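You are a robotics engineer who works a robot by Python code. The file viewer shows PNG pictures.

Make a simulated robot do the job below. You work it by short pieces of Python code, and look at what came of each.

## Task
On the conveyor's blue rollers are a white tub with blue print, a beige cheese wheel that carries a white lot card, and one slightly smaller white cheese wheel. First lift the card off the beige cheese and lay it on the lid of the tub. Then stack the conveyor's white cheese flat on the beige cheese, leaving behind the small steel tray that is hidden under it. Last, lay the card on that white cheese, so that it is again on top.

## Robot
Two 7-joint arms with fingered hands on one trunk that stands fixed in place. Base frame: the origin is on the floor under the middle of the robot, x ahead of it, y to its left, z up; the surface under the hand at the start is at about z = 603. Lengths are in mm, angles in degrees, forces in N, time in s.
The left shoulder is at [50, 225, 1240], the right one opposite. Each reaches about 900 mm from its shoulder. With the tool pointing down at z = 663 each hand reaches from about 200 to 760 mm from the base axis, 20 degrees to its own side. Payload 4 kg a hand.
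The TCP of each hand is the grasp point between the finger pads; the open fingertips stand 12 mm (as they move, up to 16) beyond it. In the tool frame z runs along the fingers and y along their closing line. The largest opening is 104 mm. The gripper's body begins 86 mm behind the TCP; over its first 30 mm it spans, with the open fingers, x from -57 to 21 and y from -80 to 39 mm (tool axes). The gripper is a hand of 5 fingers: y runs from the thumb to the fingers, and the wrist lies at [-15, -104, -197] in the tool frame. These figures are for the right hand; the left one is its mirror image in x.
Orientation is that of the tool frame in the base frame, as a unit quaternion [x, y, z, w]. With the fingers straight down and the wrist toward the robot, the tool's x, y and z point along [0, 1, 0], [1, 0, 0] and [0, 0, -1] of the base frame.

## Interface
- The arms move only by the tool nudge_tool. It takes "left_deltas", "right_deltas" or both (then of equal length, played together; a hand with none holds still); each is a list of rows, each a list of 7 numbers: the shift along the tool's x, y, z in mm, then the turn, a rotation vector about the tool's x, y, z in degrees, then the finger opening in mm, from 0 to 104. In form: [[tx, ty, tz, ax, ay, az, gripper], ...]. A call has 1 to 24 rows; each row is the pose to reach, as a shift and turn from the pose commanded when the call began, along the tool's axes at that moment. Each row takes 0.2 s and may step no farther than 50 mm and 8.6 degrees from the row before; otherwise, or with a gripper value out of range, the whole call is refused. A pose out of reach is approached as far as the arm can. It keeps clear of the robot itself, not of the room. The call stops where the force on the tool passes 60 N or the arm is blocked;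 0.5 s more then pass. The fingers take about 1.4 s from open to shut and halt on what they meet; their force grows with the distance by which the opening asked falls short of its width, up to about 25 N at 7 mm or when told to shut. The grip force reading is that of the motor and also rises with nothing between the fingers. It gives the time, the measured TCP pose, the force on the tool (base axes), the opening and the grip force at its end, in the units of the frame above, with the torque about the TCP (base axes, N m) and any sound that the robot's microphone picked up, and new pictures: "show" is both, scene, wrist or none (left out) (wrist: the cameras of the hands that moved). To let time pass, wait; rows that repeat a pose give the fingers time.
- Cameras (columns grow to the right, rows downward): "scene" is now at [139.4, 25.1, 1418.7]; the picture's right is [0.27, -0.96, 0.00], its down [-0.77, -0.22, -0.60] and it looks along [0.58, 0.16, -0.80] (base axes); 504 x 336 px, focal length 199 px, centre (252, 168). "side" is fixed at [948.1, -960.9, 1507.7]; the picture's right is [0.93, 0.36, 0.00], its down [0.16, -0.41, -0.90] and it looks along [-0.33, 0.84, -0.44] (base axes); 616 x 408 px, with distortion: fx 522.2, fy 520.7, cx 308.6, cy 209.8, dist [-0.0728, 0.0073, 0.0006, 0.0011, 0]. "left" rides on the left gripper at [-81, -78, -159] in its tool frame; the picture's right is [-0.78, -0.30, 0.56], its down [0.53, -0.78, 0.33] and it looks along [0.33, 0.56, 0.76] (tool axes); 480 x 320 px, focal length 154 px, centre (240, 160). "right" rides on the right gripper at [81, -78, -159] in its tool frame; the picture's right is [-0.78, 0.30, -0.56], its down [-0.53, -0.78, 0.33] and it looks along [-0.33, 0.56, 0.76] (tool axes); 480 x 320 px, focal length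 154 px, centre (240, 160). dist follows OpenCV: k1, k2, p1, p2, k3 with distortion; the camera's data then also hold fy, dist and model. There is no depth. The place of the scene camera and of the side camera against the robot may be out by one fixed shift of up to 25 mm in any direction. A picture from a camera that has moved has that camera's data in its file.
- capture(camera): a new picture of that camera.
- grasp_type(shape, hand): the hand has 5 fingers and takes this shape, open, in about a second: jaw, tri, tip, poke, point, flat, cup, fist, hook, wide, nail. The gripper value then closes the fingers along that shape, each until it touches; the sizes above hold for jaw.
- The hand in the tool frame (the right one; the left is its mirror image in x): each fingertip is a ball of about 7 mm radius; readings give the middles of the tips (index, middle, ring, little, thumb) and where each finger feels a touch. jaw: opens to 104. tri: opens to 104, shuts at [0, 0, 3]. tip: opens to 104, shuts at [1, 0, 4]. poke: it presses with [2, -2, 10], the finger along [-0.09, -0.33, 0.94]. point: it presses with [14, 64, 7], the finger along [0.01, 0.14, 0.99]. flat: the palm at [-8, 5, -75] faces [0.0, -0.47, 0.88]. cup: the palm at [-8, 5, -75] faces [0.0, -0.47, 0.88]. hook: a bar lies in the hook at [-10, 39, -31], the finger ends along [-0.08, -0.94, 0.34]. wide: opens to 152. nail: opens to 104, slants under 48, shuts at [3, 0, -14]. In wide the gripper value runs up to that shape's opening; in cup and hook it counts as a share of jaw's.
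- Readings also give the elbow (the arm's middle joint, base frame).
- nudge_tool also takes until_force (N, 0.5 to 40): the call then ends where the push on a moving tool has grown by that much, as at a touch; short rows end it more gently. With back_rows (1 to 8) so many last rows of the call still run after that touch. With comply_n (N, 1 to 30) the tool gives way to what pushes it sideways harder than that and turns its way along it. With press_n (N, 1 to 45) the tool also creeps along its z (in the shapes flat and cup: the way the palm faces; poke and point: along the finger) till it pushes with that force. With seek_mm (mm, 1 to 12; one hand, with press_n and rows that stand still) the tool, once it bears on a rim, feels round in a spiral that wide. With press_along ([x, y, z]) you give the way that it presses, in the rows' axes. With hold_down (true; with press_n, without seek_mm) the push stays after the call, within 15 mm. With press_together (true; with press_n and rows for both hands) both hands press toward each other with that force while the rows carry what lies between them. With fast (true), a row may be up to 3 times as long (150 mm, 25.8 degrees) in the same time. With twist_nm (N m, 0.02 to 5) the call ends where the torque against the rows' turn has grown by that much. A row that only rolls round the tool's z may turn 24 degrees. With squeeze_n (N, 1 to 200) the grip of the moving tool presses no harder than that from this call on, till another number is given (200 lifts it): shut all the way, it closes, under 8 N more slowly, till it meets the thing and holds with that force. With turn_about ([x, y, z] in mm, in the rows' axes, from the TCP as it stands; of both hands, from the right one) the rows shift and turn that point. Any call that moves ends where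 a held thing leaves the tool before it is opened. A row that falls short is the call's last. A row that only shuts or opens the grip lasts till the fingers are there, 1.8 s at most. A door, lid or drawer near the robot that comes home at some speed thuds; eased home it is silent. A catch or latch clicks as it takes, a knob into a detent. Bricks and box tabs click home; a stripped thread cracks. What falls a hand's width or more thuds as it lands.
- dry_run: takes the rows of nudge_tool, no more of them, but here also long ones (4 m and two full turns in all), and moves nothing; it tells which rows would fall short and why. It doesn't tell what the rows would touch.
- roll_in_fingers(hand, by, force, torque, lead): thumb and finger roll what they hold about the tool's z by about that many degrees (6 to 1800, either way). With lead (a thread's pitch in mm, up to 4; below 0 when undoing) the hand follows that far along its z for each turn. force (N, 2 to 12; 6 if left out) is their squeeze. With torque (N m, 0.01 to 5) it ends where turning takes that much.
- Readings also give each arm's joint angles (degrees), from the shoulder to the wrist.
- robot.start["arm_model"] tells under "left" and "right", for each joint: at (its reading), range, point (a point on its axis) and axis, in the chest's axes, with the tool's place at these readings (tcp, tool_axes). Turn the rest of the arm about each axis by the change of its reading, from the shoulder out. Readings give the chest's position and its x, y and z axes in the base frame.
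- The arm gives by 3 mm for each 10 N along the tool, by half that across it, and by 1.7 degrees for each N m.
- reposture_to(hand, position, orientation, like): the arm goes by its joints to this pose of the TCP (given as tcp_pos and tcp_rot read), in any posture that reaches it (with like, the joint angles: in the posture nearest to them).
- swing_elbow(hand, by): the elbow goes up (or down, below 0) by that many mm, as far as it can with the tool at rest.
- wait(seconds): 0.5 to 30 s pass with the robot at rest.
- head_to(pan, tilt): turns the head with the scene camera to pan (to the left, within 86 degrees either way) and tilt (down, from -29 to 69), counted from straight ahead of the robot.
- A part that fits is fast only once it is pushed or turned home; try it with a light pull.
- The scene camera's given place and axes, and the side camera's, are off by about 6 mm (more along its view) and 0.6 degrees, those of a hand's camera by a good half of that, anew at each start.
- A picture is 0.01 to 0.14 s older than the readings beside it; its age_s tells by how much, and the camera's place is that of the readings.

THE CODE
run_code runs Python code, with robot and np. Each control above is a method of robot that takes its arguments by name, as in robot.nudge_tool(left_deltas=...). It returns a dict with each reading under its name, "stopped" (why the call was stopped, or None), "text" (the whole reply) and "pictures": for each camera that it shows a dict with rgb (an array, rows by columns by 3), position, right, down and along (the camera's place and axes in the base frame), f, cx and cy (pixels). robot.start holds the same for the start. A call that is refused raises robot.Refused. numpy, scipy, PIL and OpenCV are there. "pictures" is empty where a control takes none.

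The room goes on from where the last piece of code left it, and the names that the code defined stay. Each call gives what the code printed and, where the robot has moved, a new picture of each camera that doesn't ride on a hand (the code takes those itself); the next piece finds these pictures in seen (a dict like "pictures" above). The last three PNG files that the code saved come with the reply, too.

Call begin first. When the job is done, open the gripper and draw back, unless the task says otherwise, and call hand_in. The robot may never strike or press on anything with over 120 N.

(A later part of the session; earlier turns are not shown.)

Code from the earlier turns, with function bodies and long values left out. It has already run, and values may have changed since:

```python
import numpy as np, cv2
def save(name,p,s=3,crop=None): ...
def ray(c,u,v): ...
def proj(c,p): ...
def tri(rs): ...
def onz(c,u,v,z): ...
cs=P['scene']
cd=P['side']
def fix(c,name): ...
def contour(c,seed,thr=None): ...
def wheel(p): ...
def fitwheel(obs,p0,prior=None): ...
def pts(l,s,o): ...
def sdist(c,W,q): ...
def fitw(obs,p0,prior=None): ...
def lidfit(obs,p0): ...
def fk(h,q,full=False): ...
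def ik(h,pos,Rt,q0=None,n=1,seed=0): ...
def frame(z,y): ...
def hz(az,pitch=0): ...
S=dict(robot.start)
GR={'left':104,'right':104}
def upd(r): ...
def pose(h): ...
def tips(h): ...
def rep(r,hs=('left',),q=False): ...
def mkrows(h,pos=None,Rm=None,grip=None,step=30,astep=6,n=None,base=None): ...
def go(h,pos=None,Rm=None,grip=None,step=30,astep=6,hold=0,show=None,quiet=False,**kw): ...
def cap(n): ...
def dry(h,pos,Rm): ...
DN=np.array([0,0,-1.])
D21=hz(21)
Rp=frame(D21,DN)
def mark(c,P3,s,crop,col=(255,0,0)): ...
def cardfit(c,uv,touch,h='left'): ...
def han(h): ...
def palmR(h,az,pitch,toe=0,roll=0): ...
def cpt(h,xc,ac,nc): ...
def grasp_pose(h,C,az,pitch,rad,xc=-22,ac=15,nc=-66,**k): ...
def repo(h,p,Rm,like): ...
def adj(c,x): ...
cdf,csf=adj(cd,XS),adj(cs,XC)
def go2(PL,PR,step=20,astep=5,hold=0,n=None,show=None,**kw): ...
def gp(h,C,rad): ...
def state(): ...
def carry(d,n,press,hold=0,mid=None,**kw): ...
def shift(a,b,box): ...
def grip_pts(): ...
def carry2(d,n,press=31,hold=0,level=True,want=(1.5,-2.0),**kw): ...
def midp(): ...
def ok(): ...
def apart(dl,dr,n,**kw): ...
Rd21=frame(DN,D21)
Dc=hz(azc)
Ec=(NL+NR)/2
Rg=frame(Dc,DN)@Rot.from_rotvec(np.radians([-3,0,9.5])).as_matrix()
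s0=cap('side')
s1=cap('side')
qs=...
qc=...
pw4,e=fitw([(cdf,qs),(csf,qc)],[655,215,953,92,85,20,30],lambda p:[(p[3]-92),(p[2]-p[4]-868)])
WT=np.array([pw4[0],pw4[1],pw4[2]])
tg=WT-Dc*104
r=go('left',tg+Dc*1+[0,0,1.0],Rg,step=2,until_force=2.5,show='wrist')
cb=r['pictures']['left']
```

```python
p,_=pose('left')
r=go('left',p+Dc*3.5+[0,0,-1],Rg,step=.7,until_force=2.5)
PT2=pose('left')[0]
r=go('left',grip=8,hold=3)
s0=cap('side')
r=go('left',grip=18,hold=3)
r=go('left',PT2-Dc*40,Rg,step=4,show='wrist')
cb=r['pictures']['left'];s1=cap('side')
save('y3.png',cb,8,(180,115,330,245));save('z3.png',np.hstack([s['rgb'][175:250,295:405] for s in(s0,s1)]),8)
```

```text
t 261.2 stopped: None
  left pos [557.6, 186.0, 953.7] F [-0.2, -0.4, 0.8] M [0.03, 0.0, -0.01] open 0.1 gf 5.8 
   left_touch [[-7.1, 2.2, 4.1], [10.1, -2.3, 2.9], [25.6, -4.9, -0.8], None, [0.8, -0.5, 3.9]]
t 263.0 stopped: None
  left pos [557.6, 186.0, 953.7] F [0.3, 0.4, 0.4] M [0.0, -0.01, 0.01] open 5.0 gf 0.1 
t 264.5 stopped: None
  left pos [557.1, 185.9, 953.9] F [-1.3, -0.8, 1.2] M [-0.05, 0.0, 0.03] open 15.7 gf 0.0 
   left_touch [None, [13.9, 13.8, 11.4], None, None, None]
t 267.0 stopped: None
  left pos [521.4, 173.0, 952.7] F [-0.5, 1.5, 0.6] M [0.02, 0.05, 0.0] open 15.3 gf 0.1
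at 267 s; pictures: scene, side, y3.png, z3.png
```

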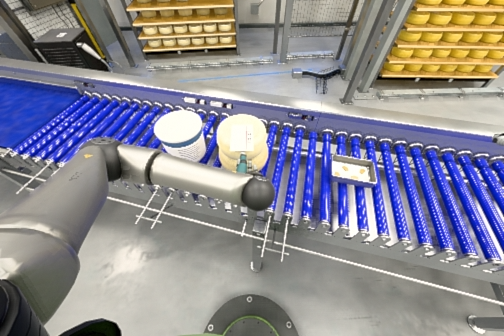

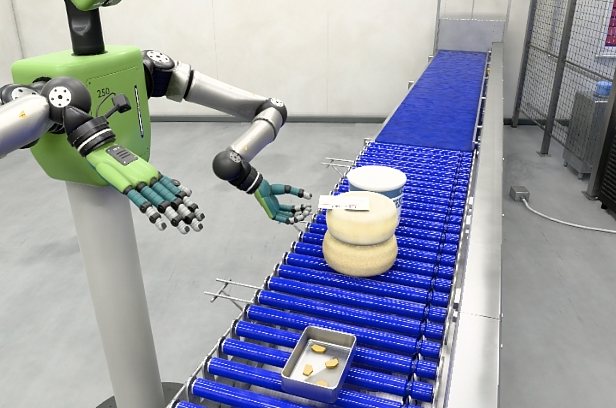

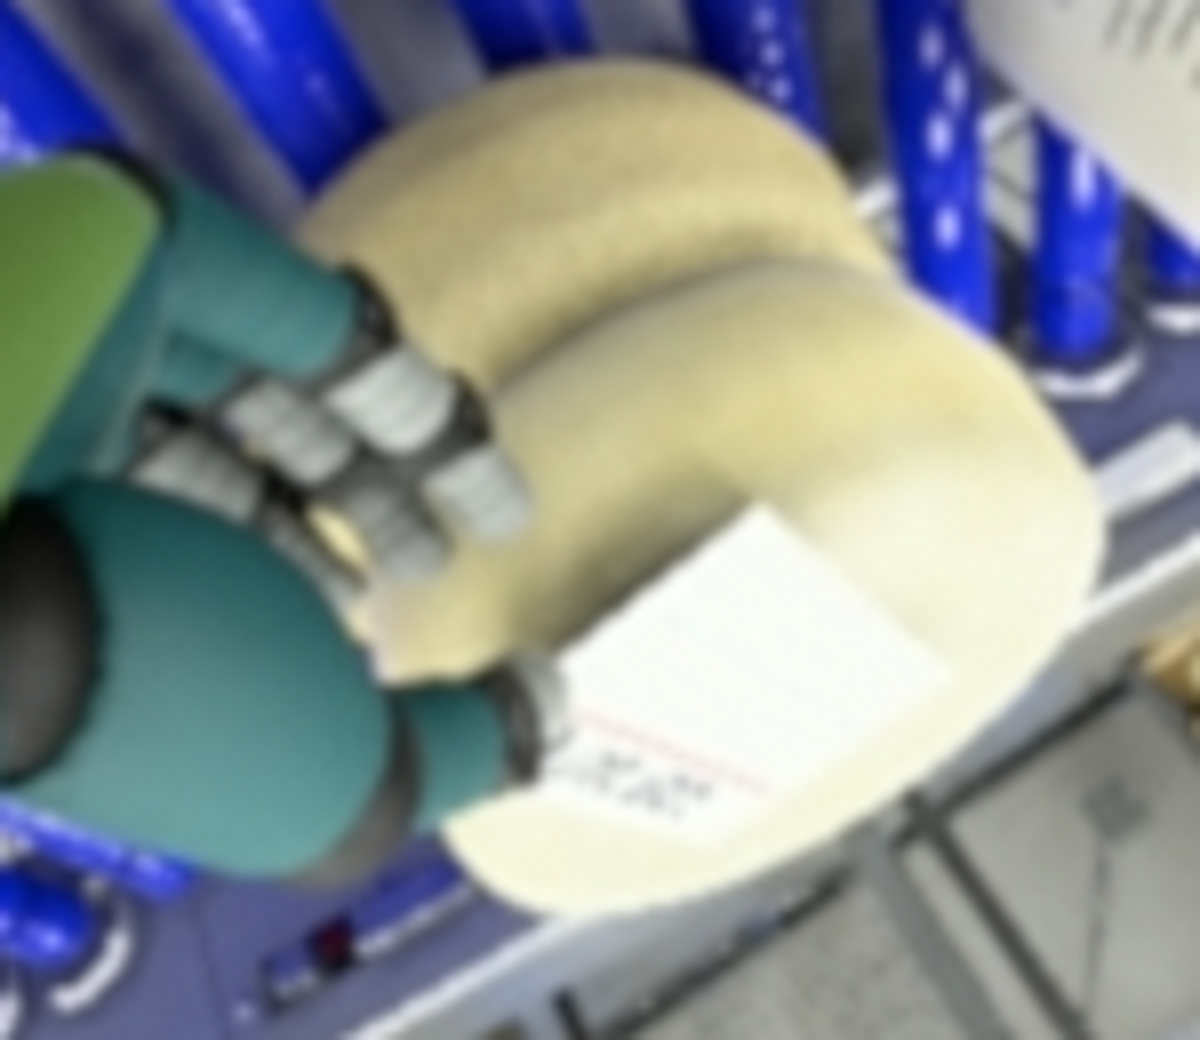

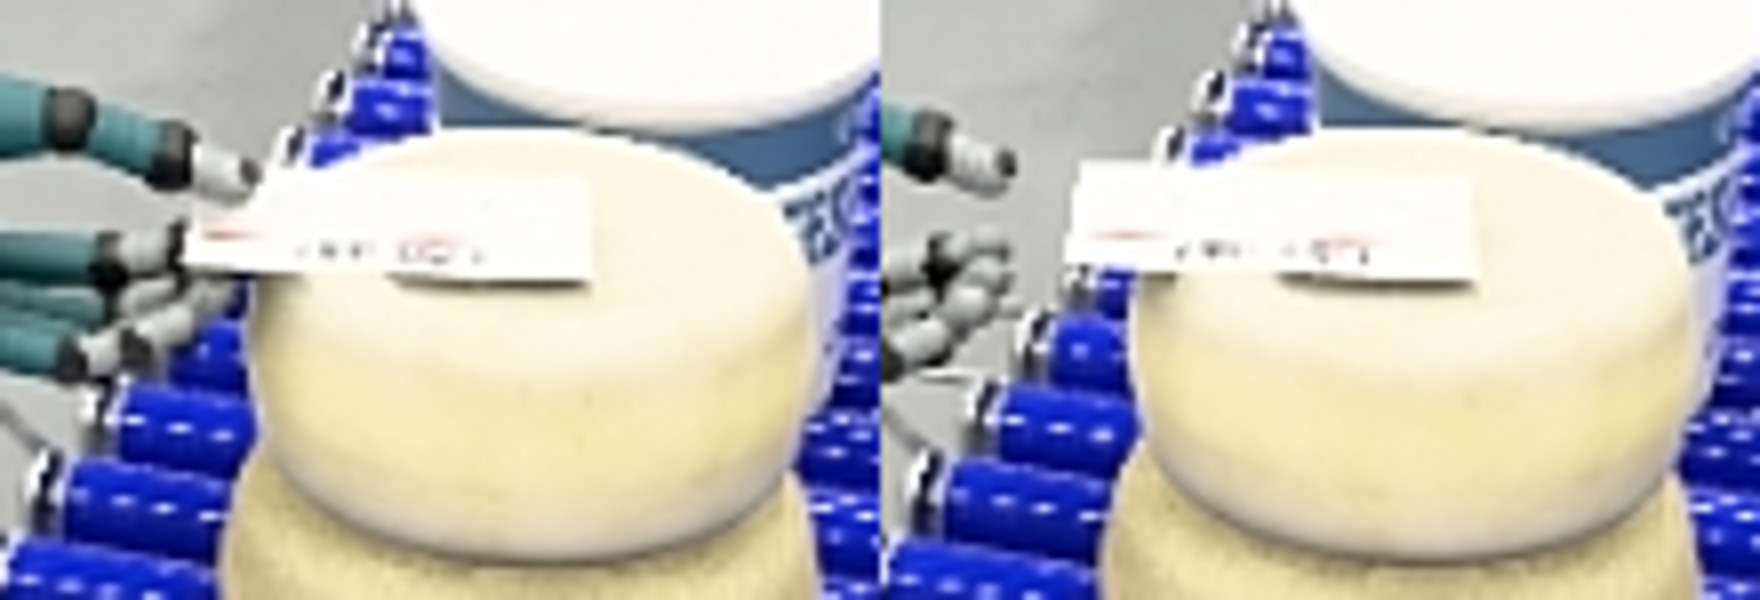

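```python
r=go('left',grip=0,hold=4,squeeze_n=3)
r=go('left',PT2-Dc*24+[0,0,0.5],Rg,step=4)
r=go('left',PT2+Dc*0+[0,0,1.0],Rg,step=1.3,until_force=2.5)
s0=cap('side')
r=go('left',PT2-Dc*40+[0,0,1],Rg,step=5)
s1=cap('side')
save('z4.png',np.hstack([s['rgb'][175:250,295:405] for s in(s0,s1)]),8)
r=go('left',[510,260,1060],Rp,step=20,squeeze_n=200,grip=60)
```

```text
t 268.5 stopped: None
  left pos [521.4, 173.2, 952.7] F [0.9, 0.2, 0.4] M [0.0, 0.0, -0.02] open 0.0 gf 3.1 
t 269.7 stopped: None
  left pos [535.4, 177.9, 955.2] F [-0.3, 0.1, -0.3] M [0.01, -0.01, 0.0] open 0.0 gf 3.5 
t 273.9 stopped: None
  left pos [556.2, 185.5, 953.1] F [-0.4, 0.0, 0.7] M [0.0, -0.01, 0.0] open 0.0 gf 3.0 
t 275.8 stopped: None
  left pos [519.1, 171.9, 955.4] F [0.0, 0.1, -0.1] M [-0.03, 0.06, -0.01] open 0.0 gf 2.7 
t 277.7 stopped: None
  left pos [511.6, 260.2, 1059.6] F [-0.9, 0.3, -0.8] M [-0.02, -0.01, 0.02] open 59.1 gf 0.1
at 278 s; pictures: scene, side, z4.png
```

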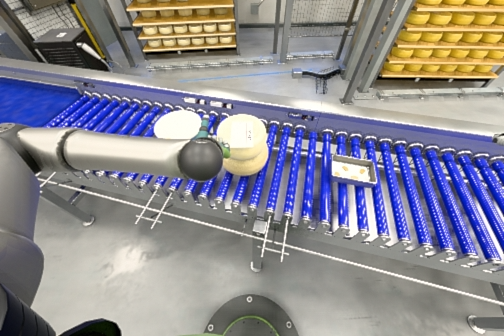

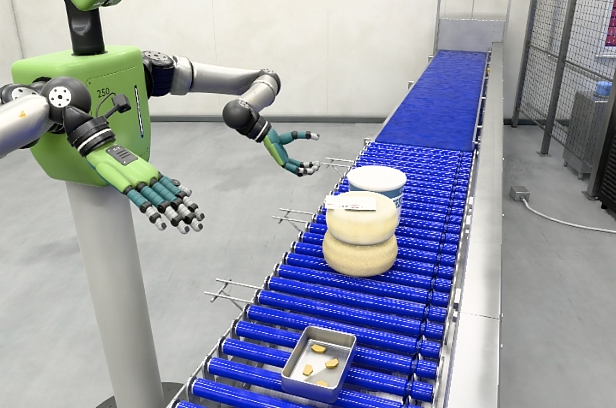

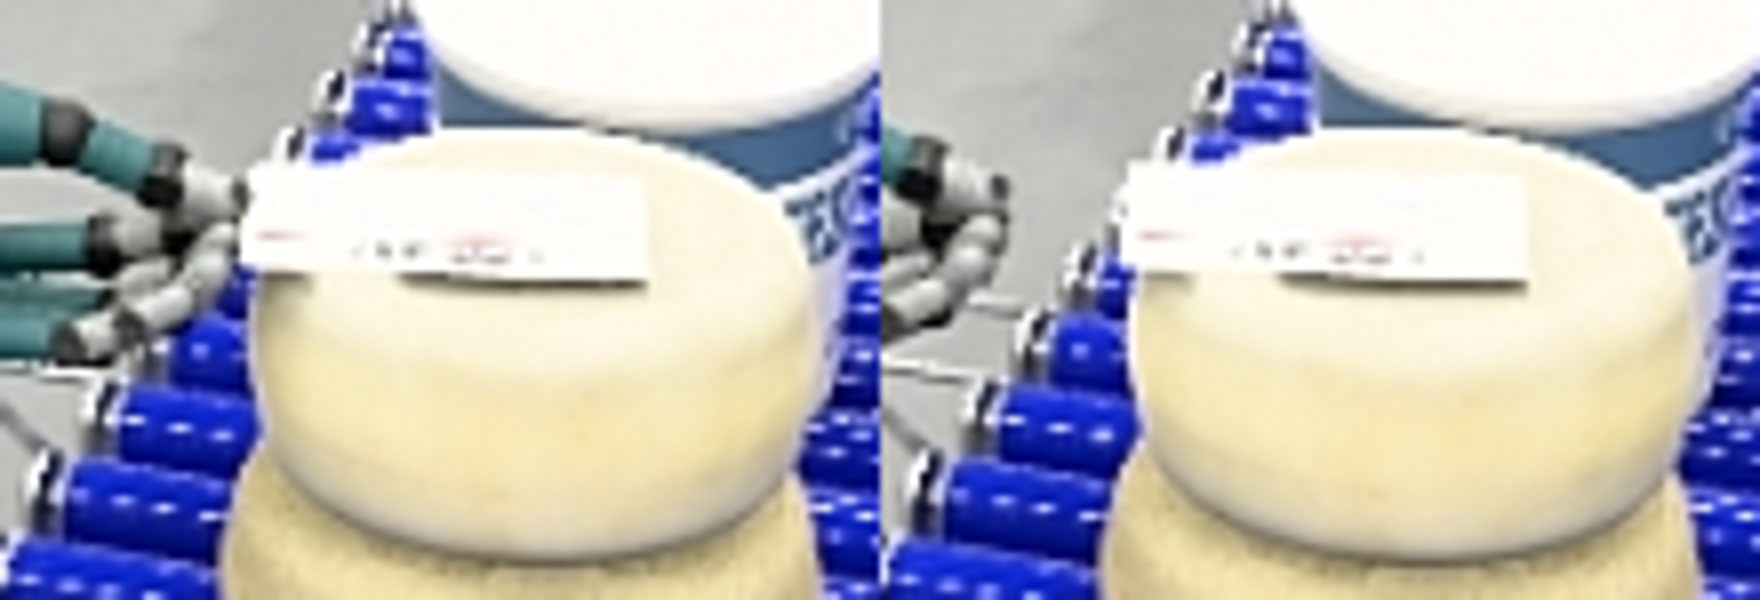

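```python
r=repo('left',[520,280,1100],Rd21,[52,48,-35,120,42,-108,58])
GR['left']=104
r=upd(robot.grasp_type(shape='flat',hand='left'))
r=go('left',WT-D21*150+[0,0,85],Rd21,hold=3,show='wrist');print(S['left_joint angles'],S['left_fingertips'])
cb=r['pictures']['left'];save('z5.png',cb,7,(170,90,320,230))
```

```text
ik 0.0 [  54.1   48.1  -33.8  120.5   42.4 -111.3   60. ]
t 281.1 stopped: None
  left pos [519.7, 280.4, 1099.7] F [-0.6, -0.1, -0.9] M [0.0, -0.02, 0.02] open 59.1 gf 0.0 q [68.3, 57.1, -53.0, 120.2, 52.0, -101.6, 69.2]
t 283.7 stopped: None
  left pos [512.8, 165.0, 1038.7] F [0.5, -0.7, 0.4] M [-0.01, 0.0, -0.04] open 95.9 gf 0.2 
[65.8, 40.4, -62.7, 121.2, 40.1, -108.1, 82.9] [[-11.8, 96.3, -24.5], [10.3, 105.9, -18.6], [33.2, 97.6, -22.8], [55.3, 76.5, -37.1], [-39.8, 56.2, -46.6]]
at 284 s; pictures: scene, side, z5.png
```

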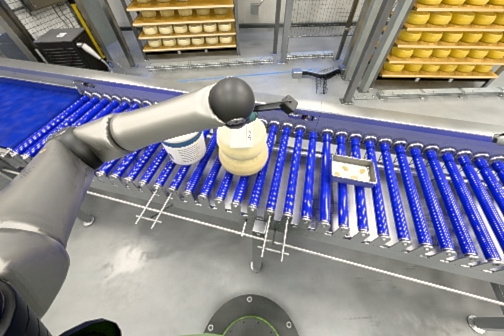

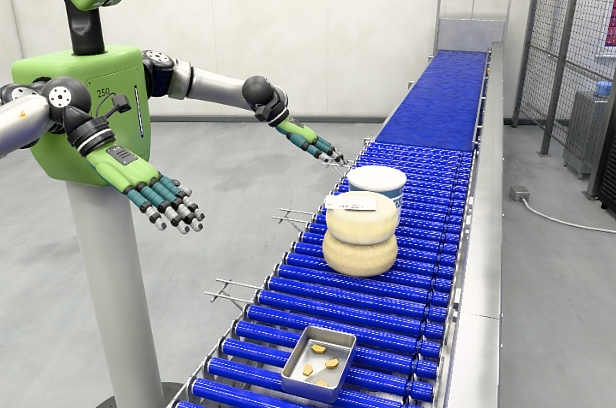

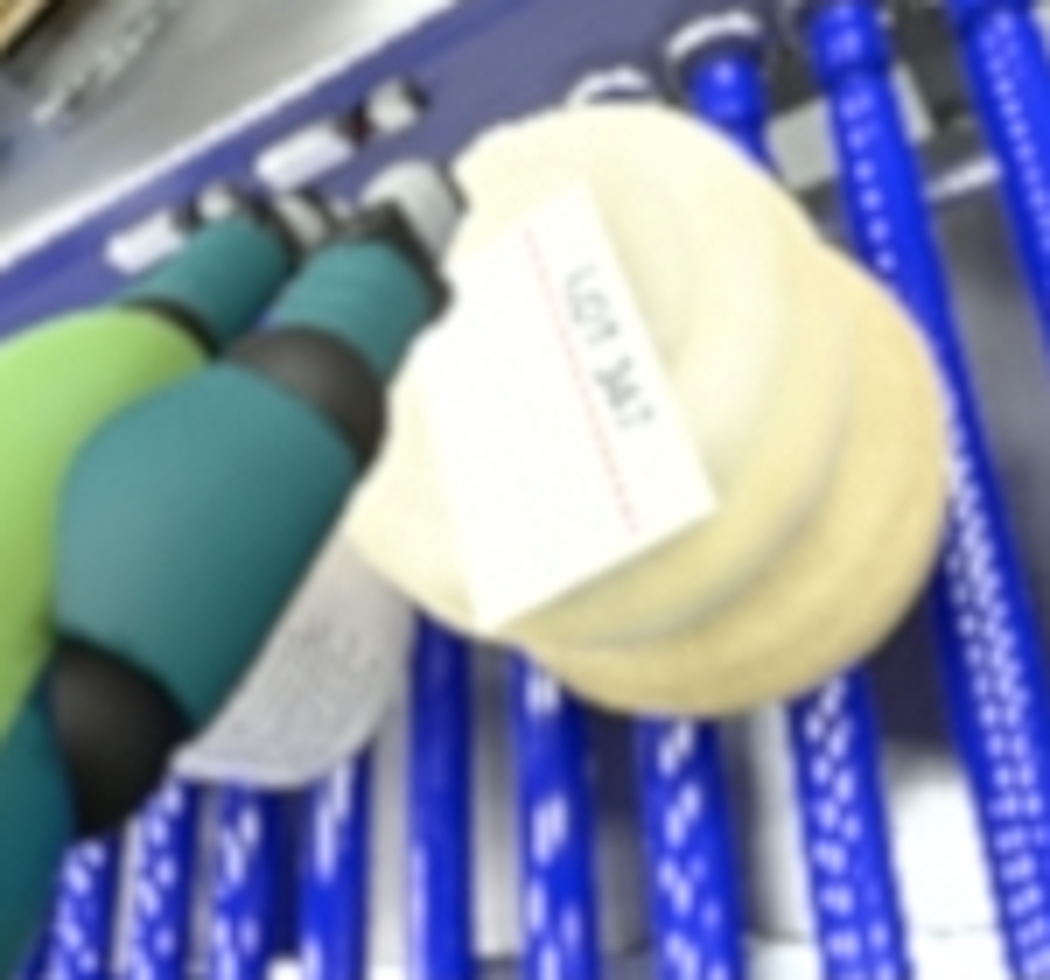

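```python
FR,NR,NL=[onz(cb,170+u/7,90+v/7,953.5) for u,v in[(583,178),(720,506),(486,633)]];Cc=(FR+NL)/2;print(FR,NR,NL,Cc,WT-Cc)
mt=np.array(S['left_fingertips'][1]);tp=Cc-Rd21@mt
r=go('left',tp+[0,0,24],Rd21,step=15,hold=1)
r=go('left',tp+[0,0,0],Rd21,step=1.2,until_force=2);print(tips('left')[1])
p,_=pose('left')
r=go('left',p,Rd21,hold=3,press_n=1.5,press_along=[0,0,1])
p,_=pose('left');d=WT-Cc;d[2]=0
r=go('left',p+d,Rd21,step=1.6,press_n=1.5,press_along=[0,0,1]);print(tips('left')[1])
save('z6.png',cap('side'),8,(295,160,420,290))
```

```text
[695.9 188.2 953.5] [574.7 152.5 953.5] [552.7 224.5 953.5] [624.3 206.3 953.5] [28.5 12.8  0. ]
t 285.4 stopped: None
  left pos [528.9, 159.0, 959.2] F [-0.3, 0.3, -0.9] M [0.02, -0.02, 0.01] open 95.9 gf 0.0 
t 289.9 stopped: stopped in row 20 (left hand): the force on the tool changed by as much as was asked; the commanded pose now lies on the row's line, as far along as the tool got
  left pos [529.1, 158.1, 938.0] F [-1.0, -0.2, 1.0] M [0.1, -0.21, -0.01] open 95.9 gf 0.0 
   left_touch [None, [11.2, 107.2, -14.3], None, None, None]
[624.7 206.5 958.4]
t 290.9 stopped: None
  left pos [530.6, 158.2, 938.9] F [0.5, 0.3, 2.3] M [0.07, -0.13, 0.01] open 95.9 gf 0.1 
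   left_touch [None, [11.6, 106.0, -12.9], None, None, None]
t 295.5 stopped: None
  left pos [557.5, 172.0, 939.0] F [0.5, 0.0, 0.2] M [-0.01, -0.07, 0.01] open 95.9 gf 0.0 
   left_touch [None, [10.7, 106.6, -13.7], None, None, None]
[653.7 218.6 959.1]
at 296 s; pictures: scene, side, z6.png
```

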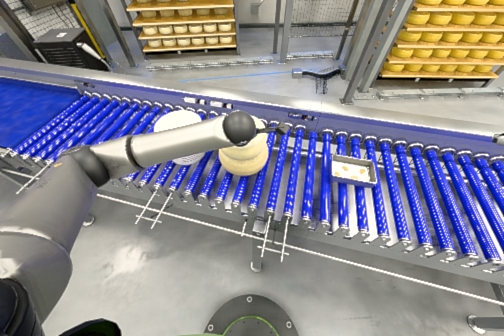

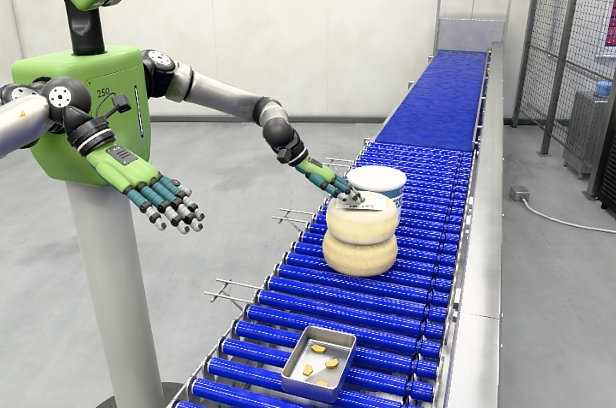

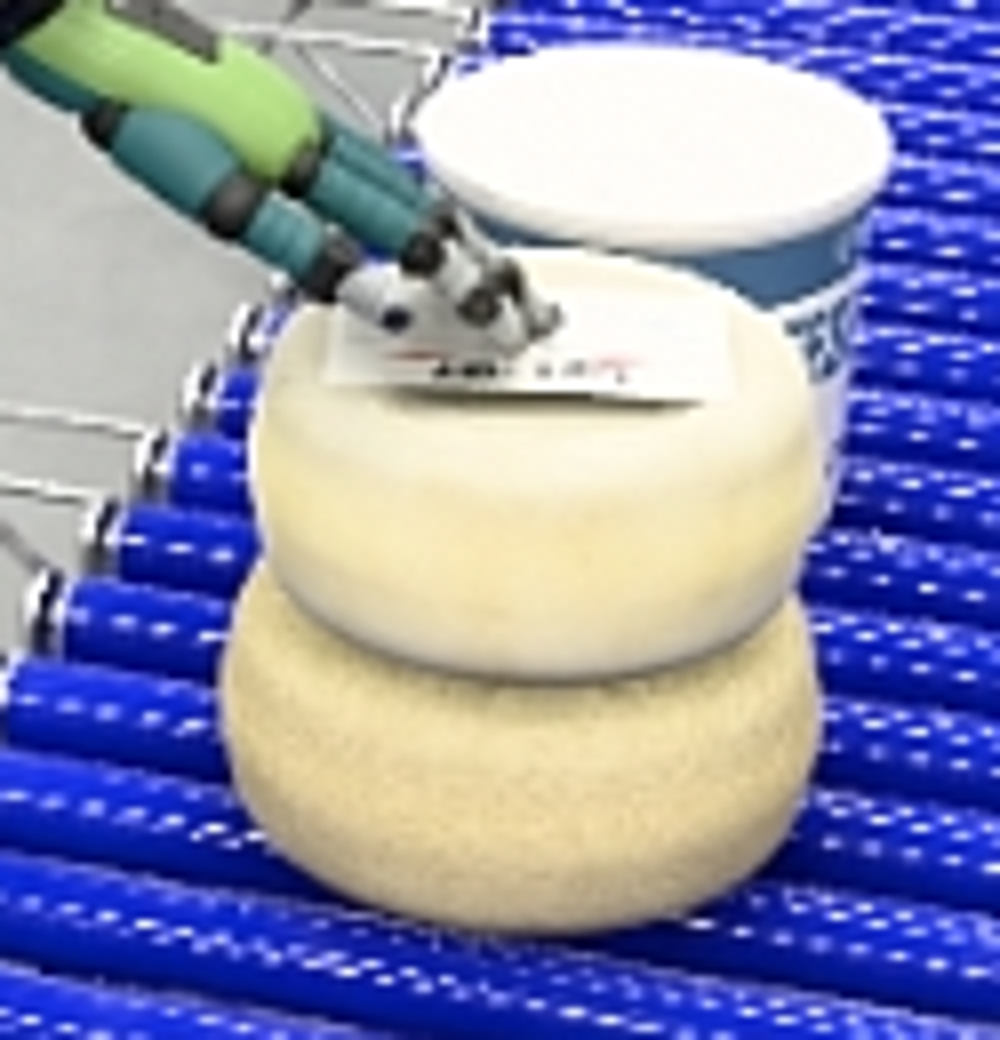

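```python
p,_=pose('left')
r=go('left',p+[0,0,14],Rd21,step=2.5)
r=go('left',p+[-10,0,110],Rd21,step=20,hold=2,show='wrist')
cb=r['pictures']['left'];save('f1.png',cb,7,(170,90,320,230))
r=go('left',[470,340,1140],frame(DN,hz(8)))
for h in('left','right'):
    r=upd(robot.grasp_type(shape='jaw',hand=h));r=go(h,grip=104,hold=2)
r=upd(robot.wait(seconds=3))
s1=cap('side');c1_=cap('scene')
save('f2.png',np.hstack([cd['rgb'][150:408,250:430],s1['rgb'][150:408,250:430]]),4)
save('f3.png',np.vstack([cs['rgb'][95:200,135:400],c1_['rgb'][95:200,135:400]]),5)
```

```text
t 297.0 stopped: None
  left pos [557.3, 170.9, 954.1] F [0.5, -0.1, 0.4] M [-0.01, 0.0, 0.03] open 95.9 gf 0.0 
t 298.5 stopped: None
  left pos [548.9, 170.6, 1047.3] F [-0.2, 0.3, -0.3] M [0.02, 0.0, -0.01] open 95.9 gf 0.1 
t 300.4 stopped: None
  left pos [470.9, 342.1, 1139.8] F [0.0, 0.3, 0.6] M [-0.01, 0.02, -0.01] open 95.9 gf 0.0 
t 302.1 stopped: None
  left pos [471.0, 342.2, 1140.0] F [0.4, 0.4, -0.4] M [0.02, 0.01, 0.0] open 95.2 gf 0.1 
t 304.1 stopped: None
  right pos [448.6, -359.6, 1132.0] F [0.7, 0.1, 0.0] M [0.04, 0.01, -0.04] open 103.6 gf 0.0
at 308 s; pictures: scene, side, f1.png, f2.png, f3.png
```

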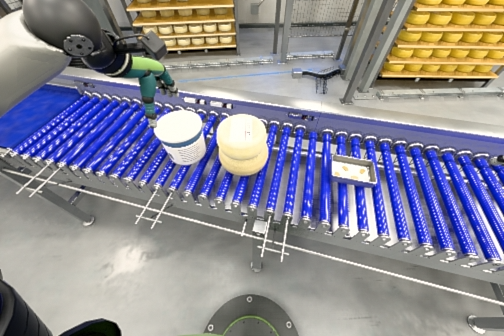

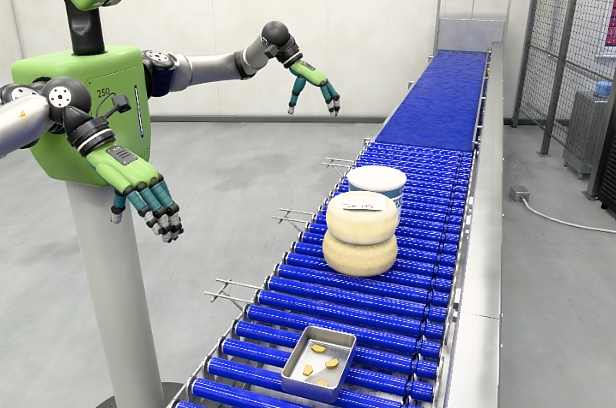

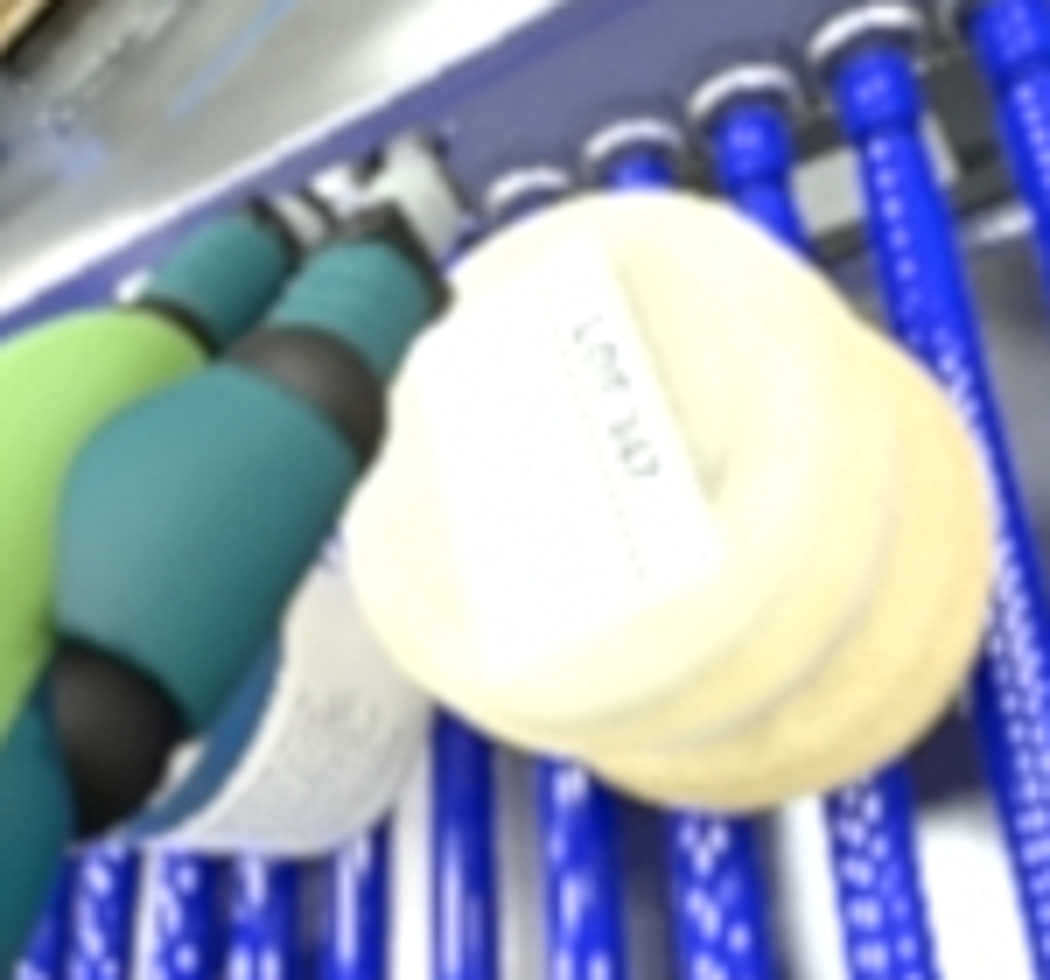

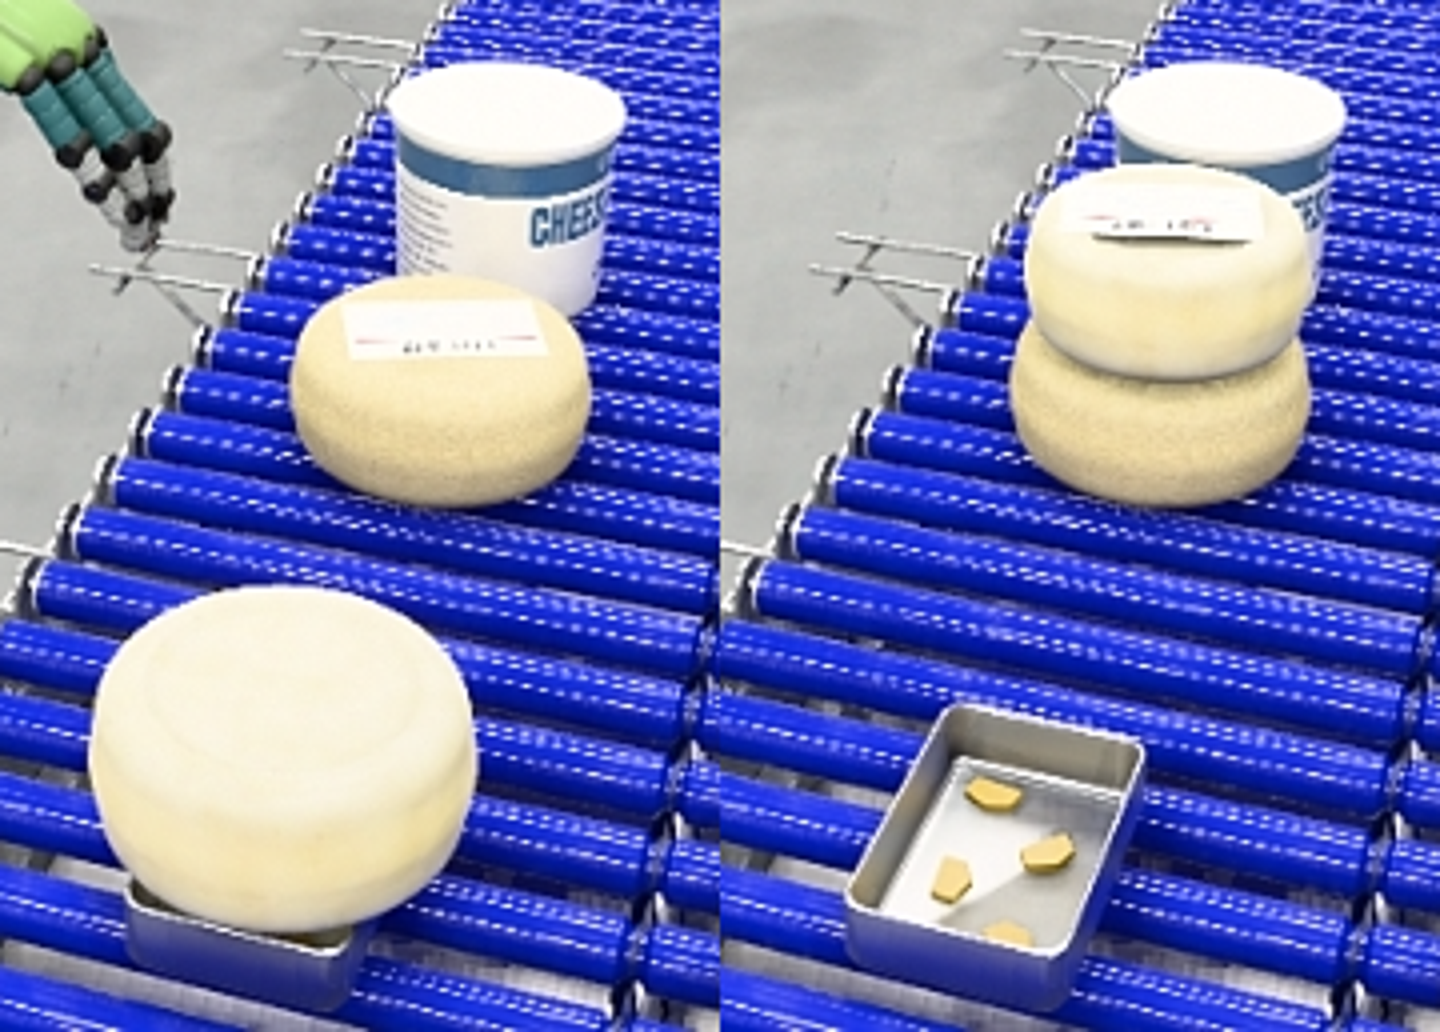

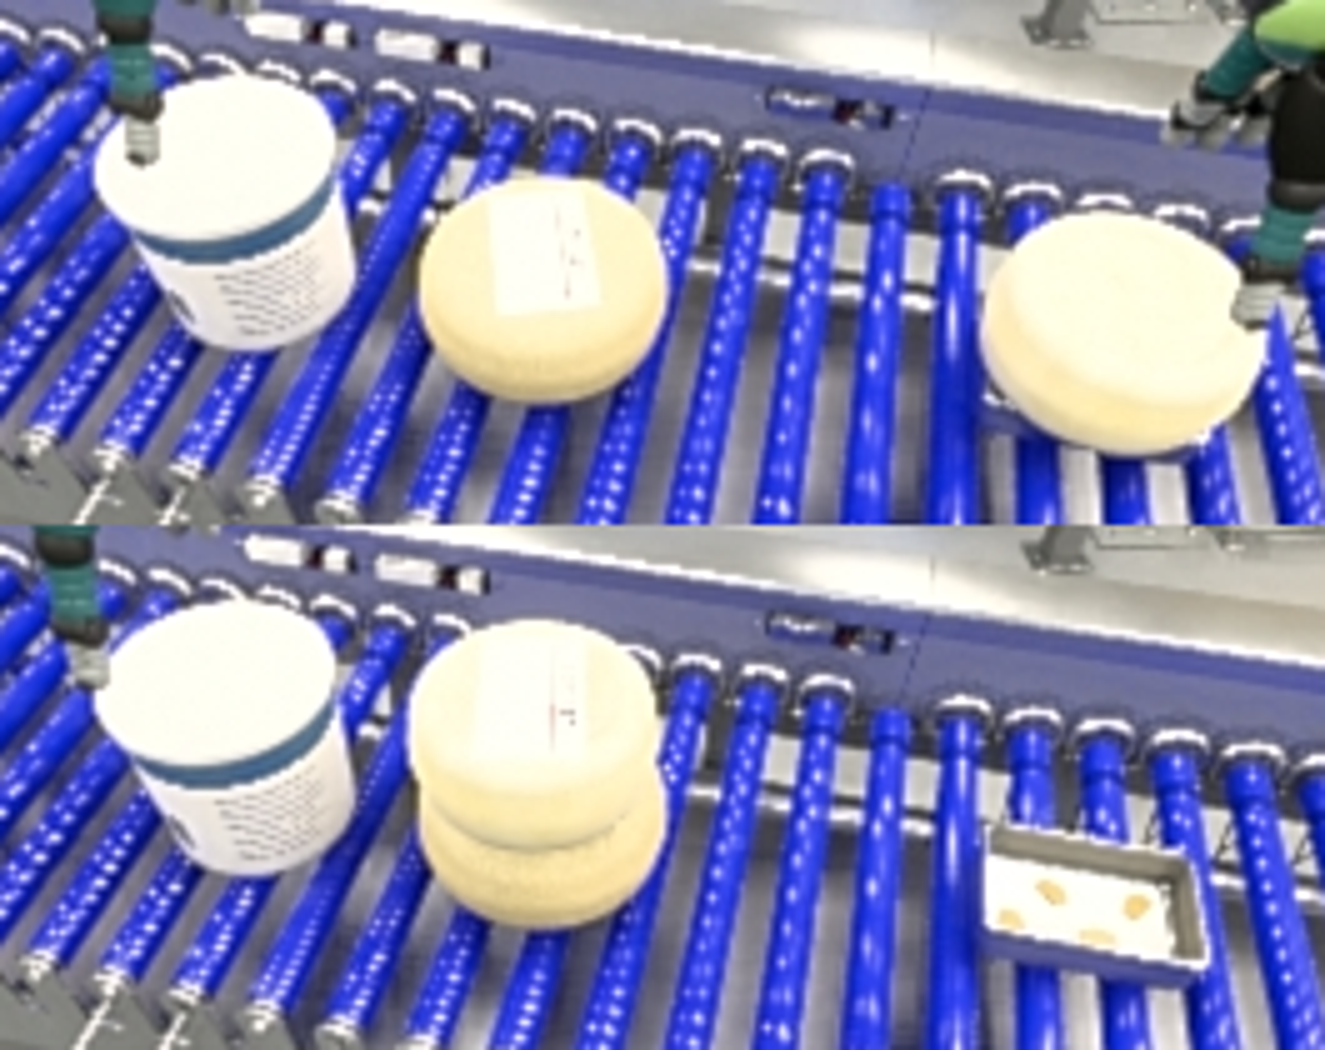

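Request:
hand_in()

```text
Handed in.
```

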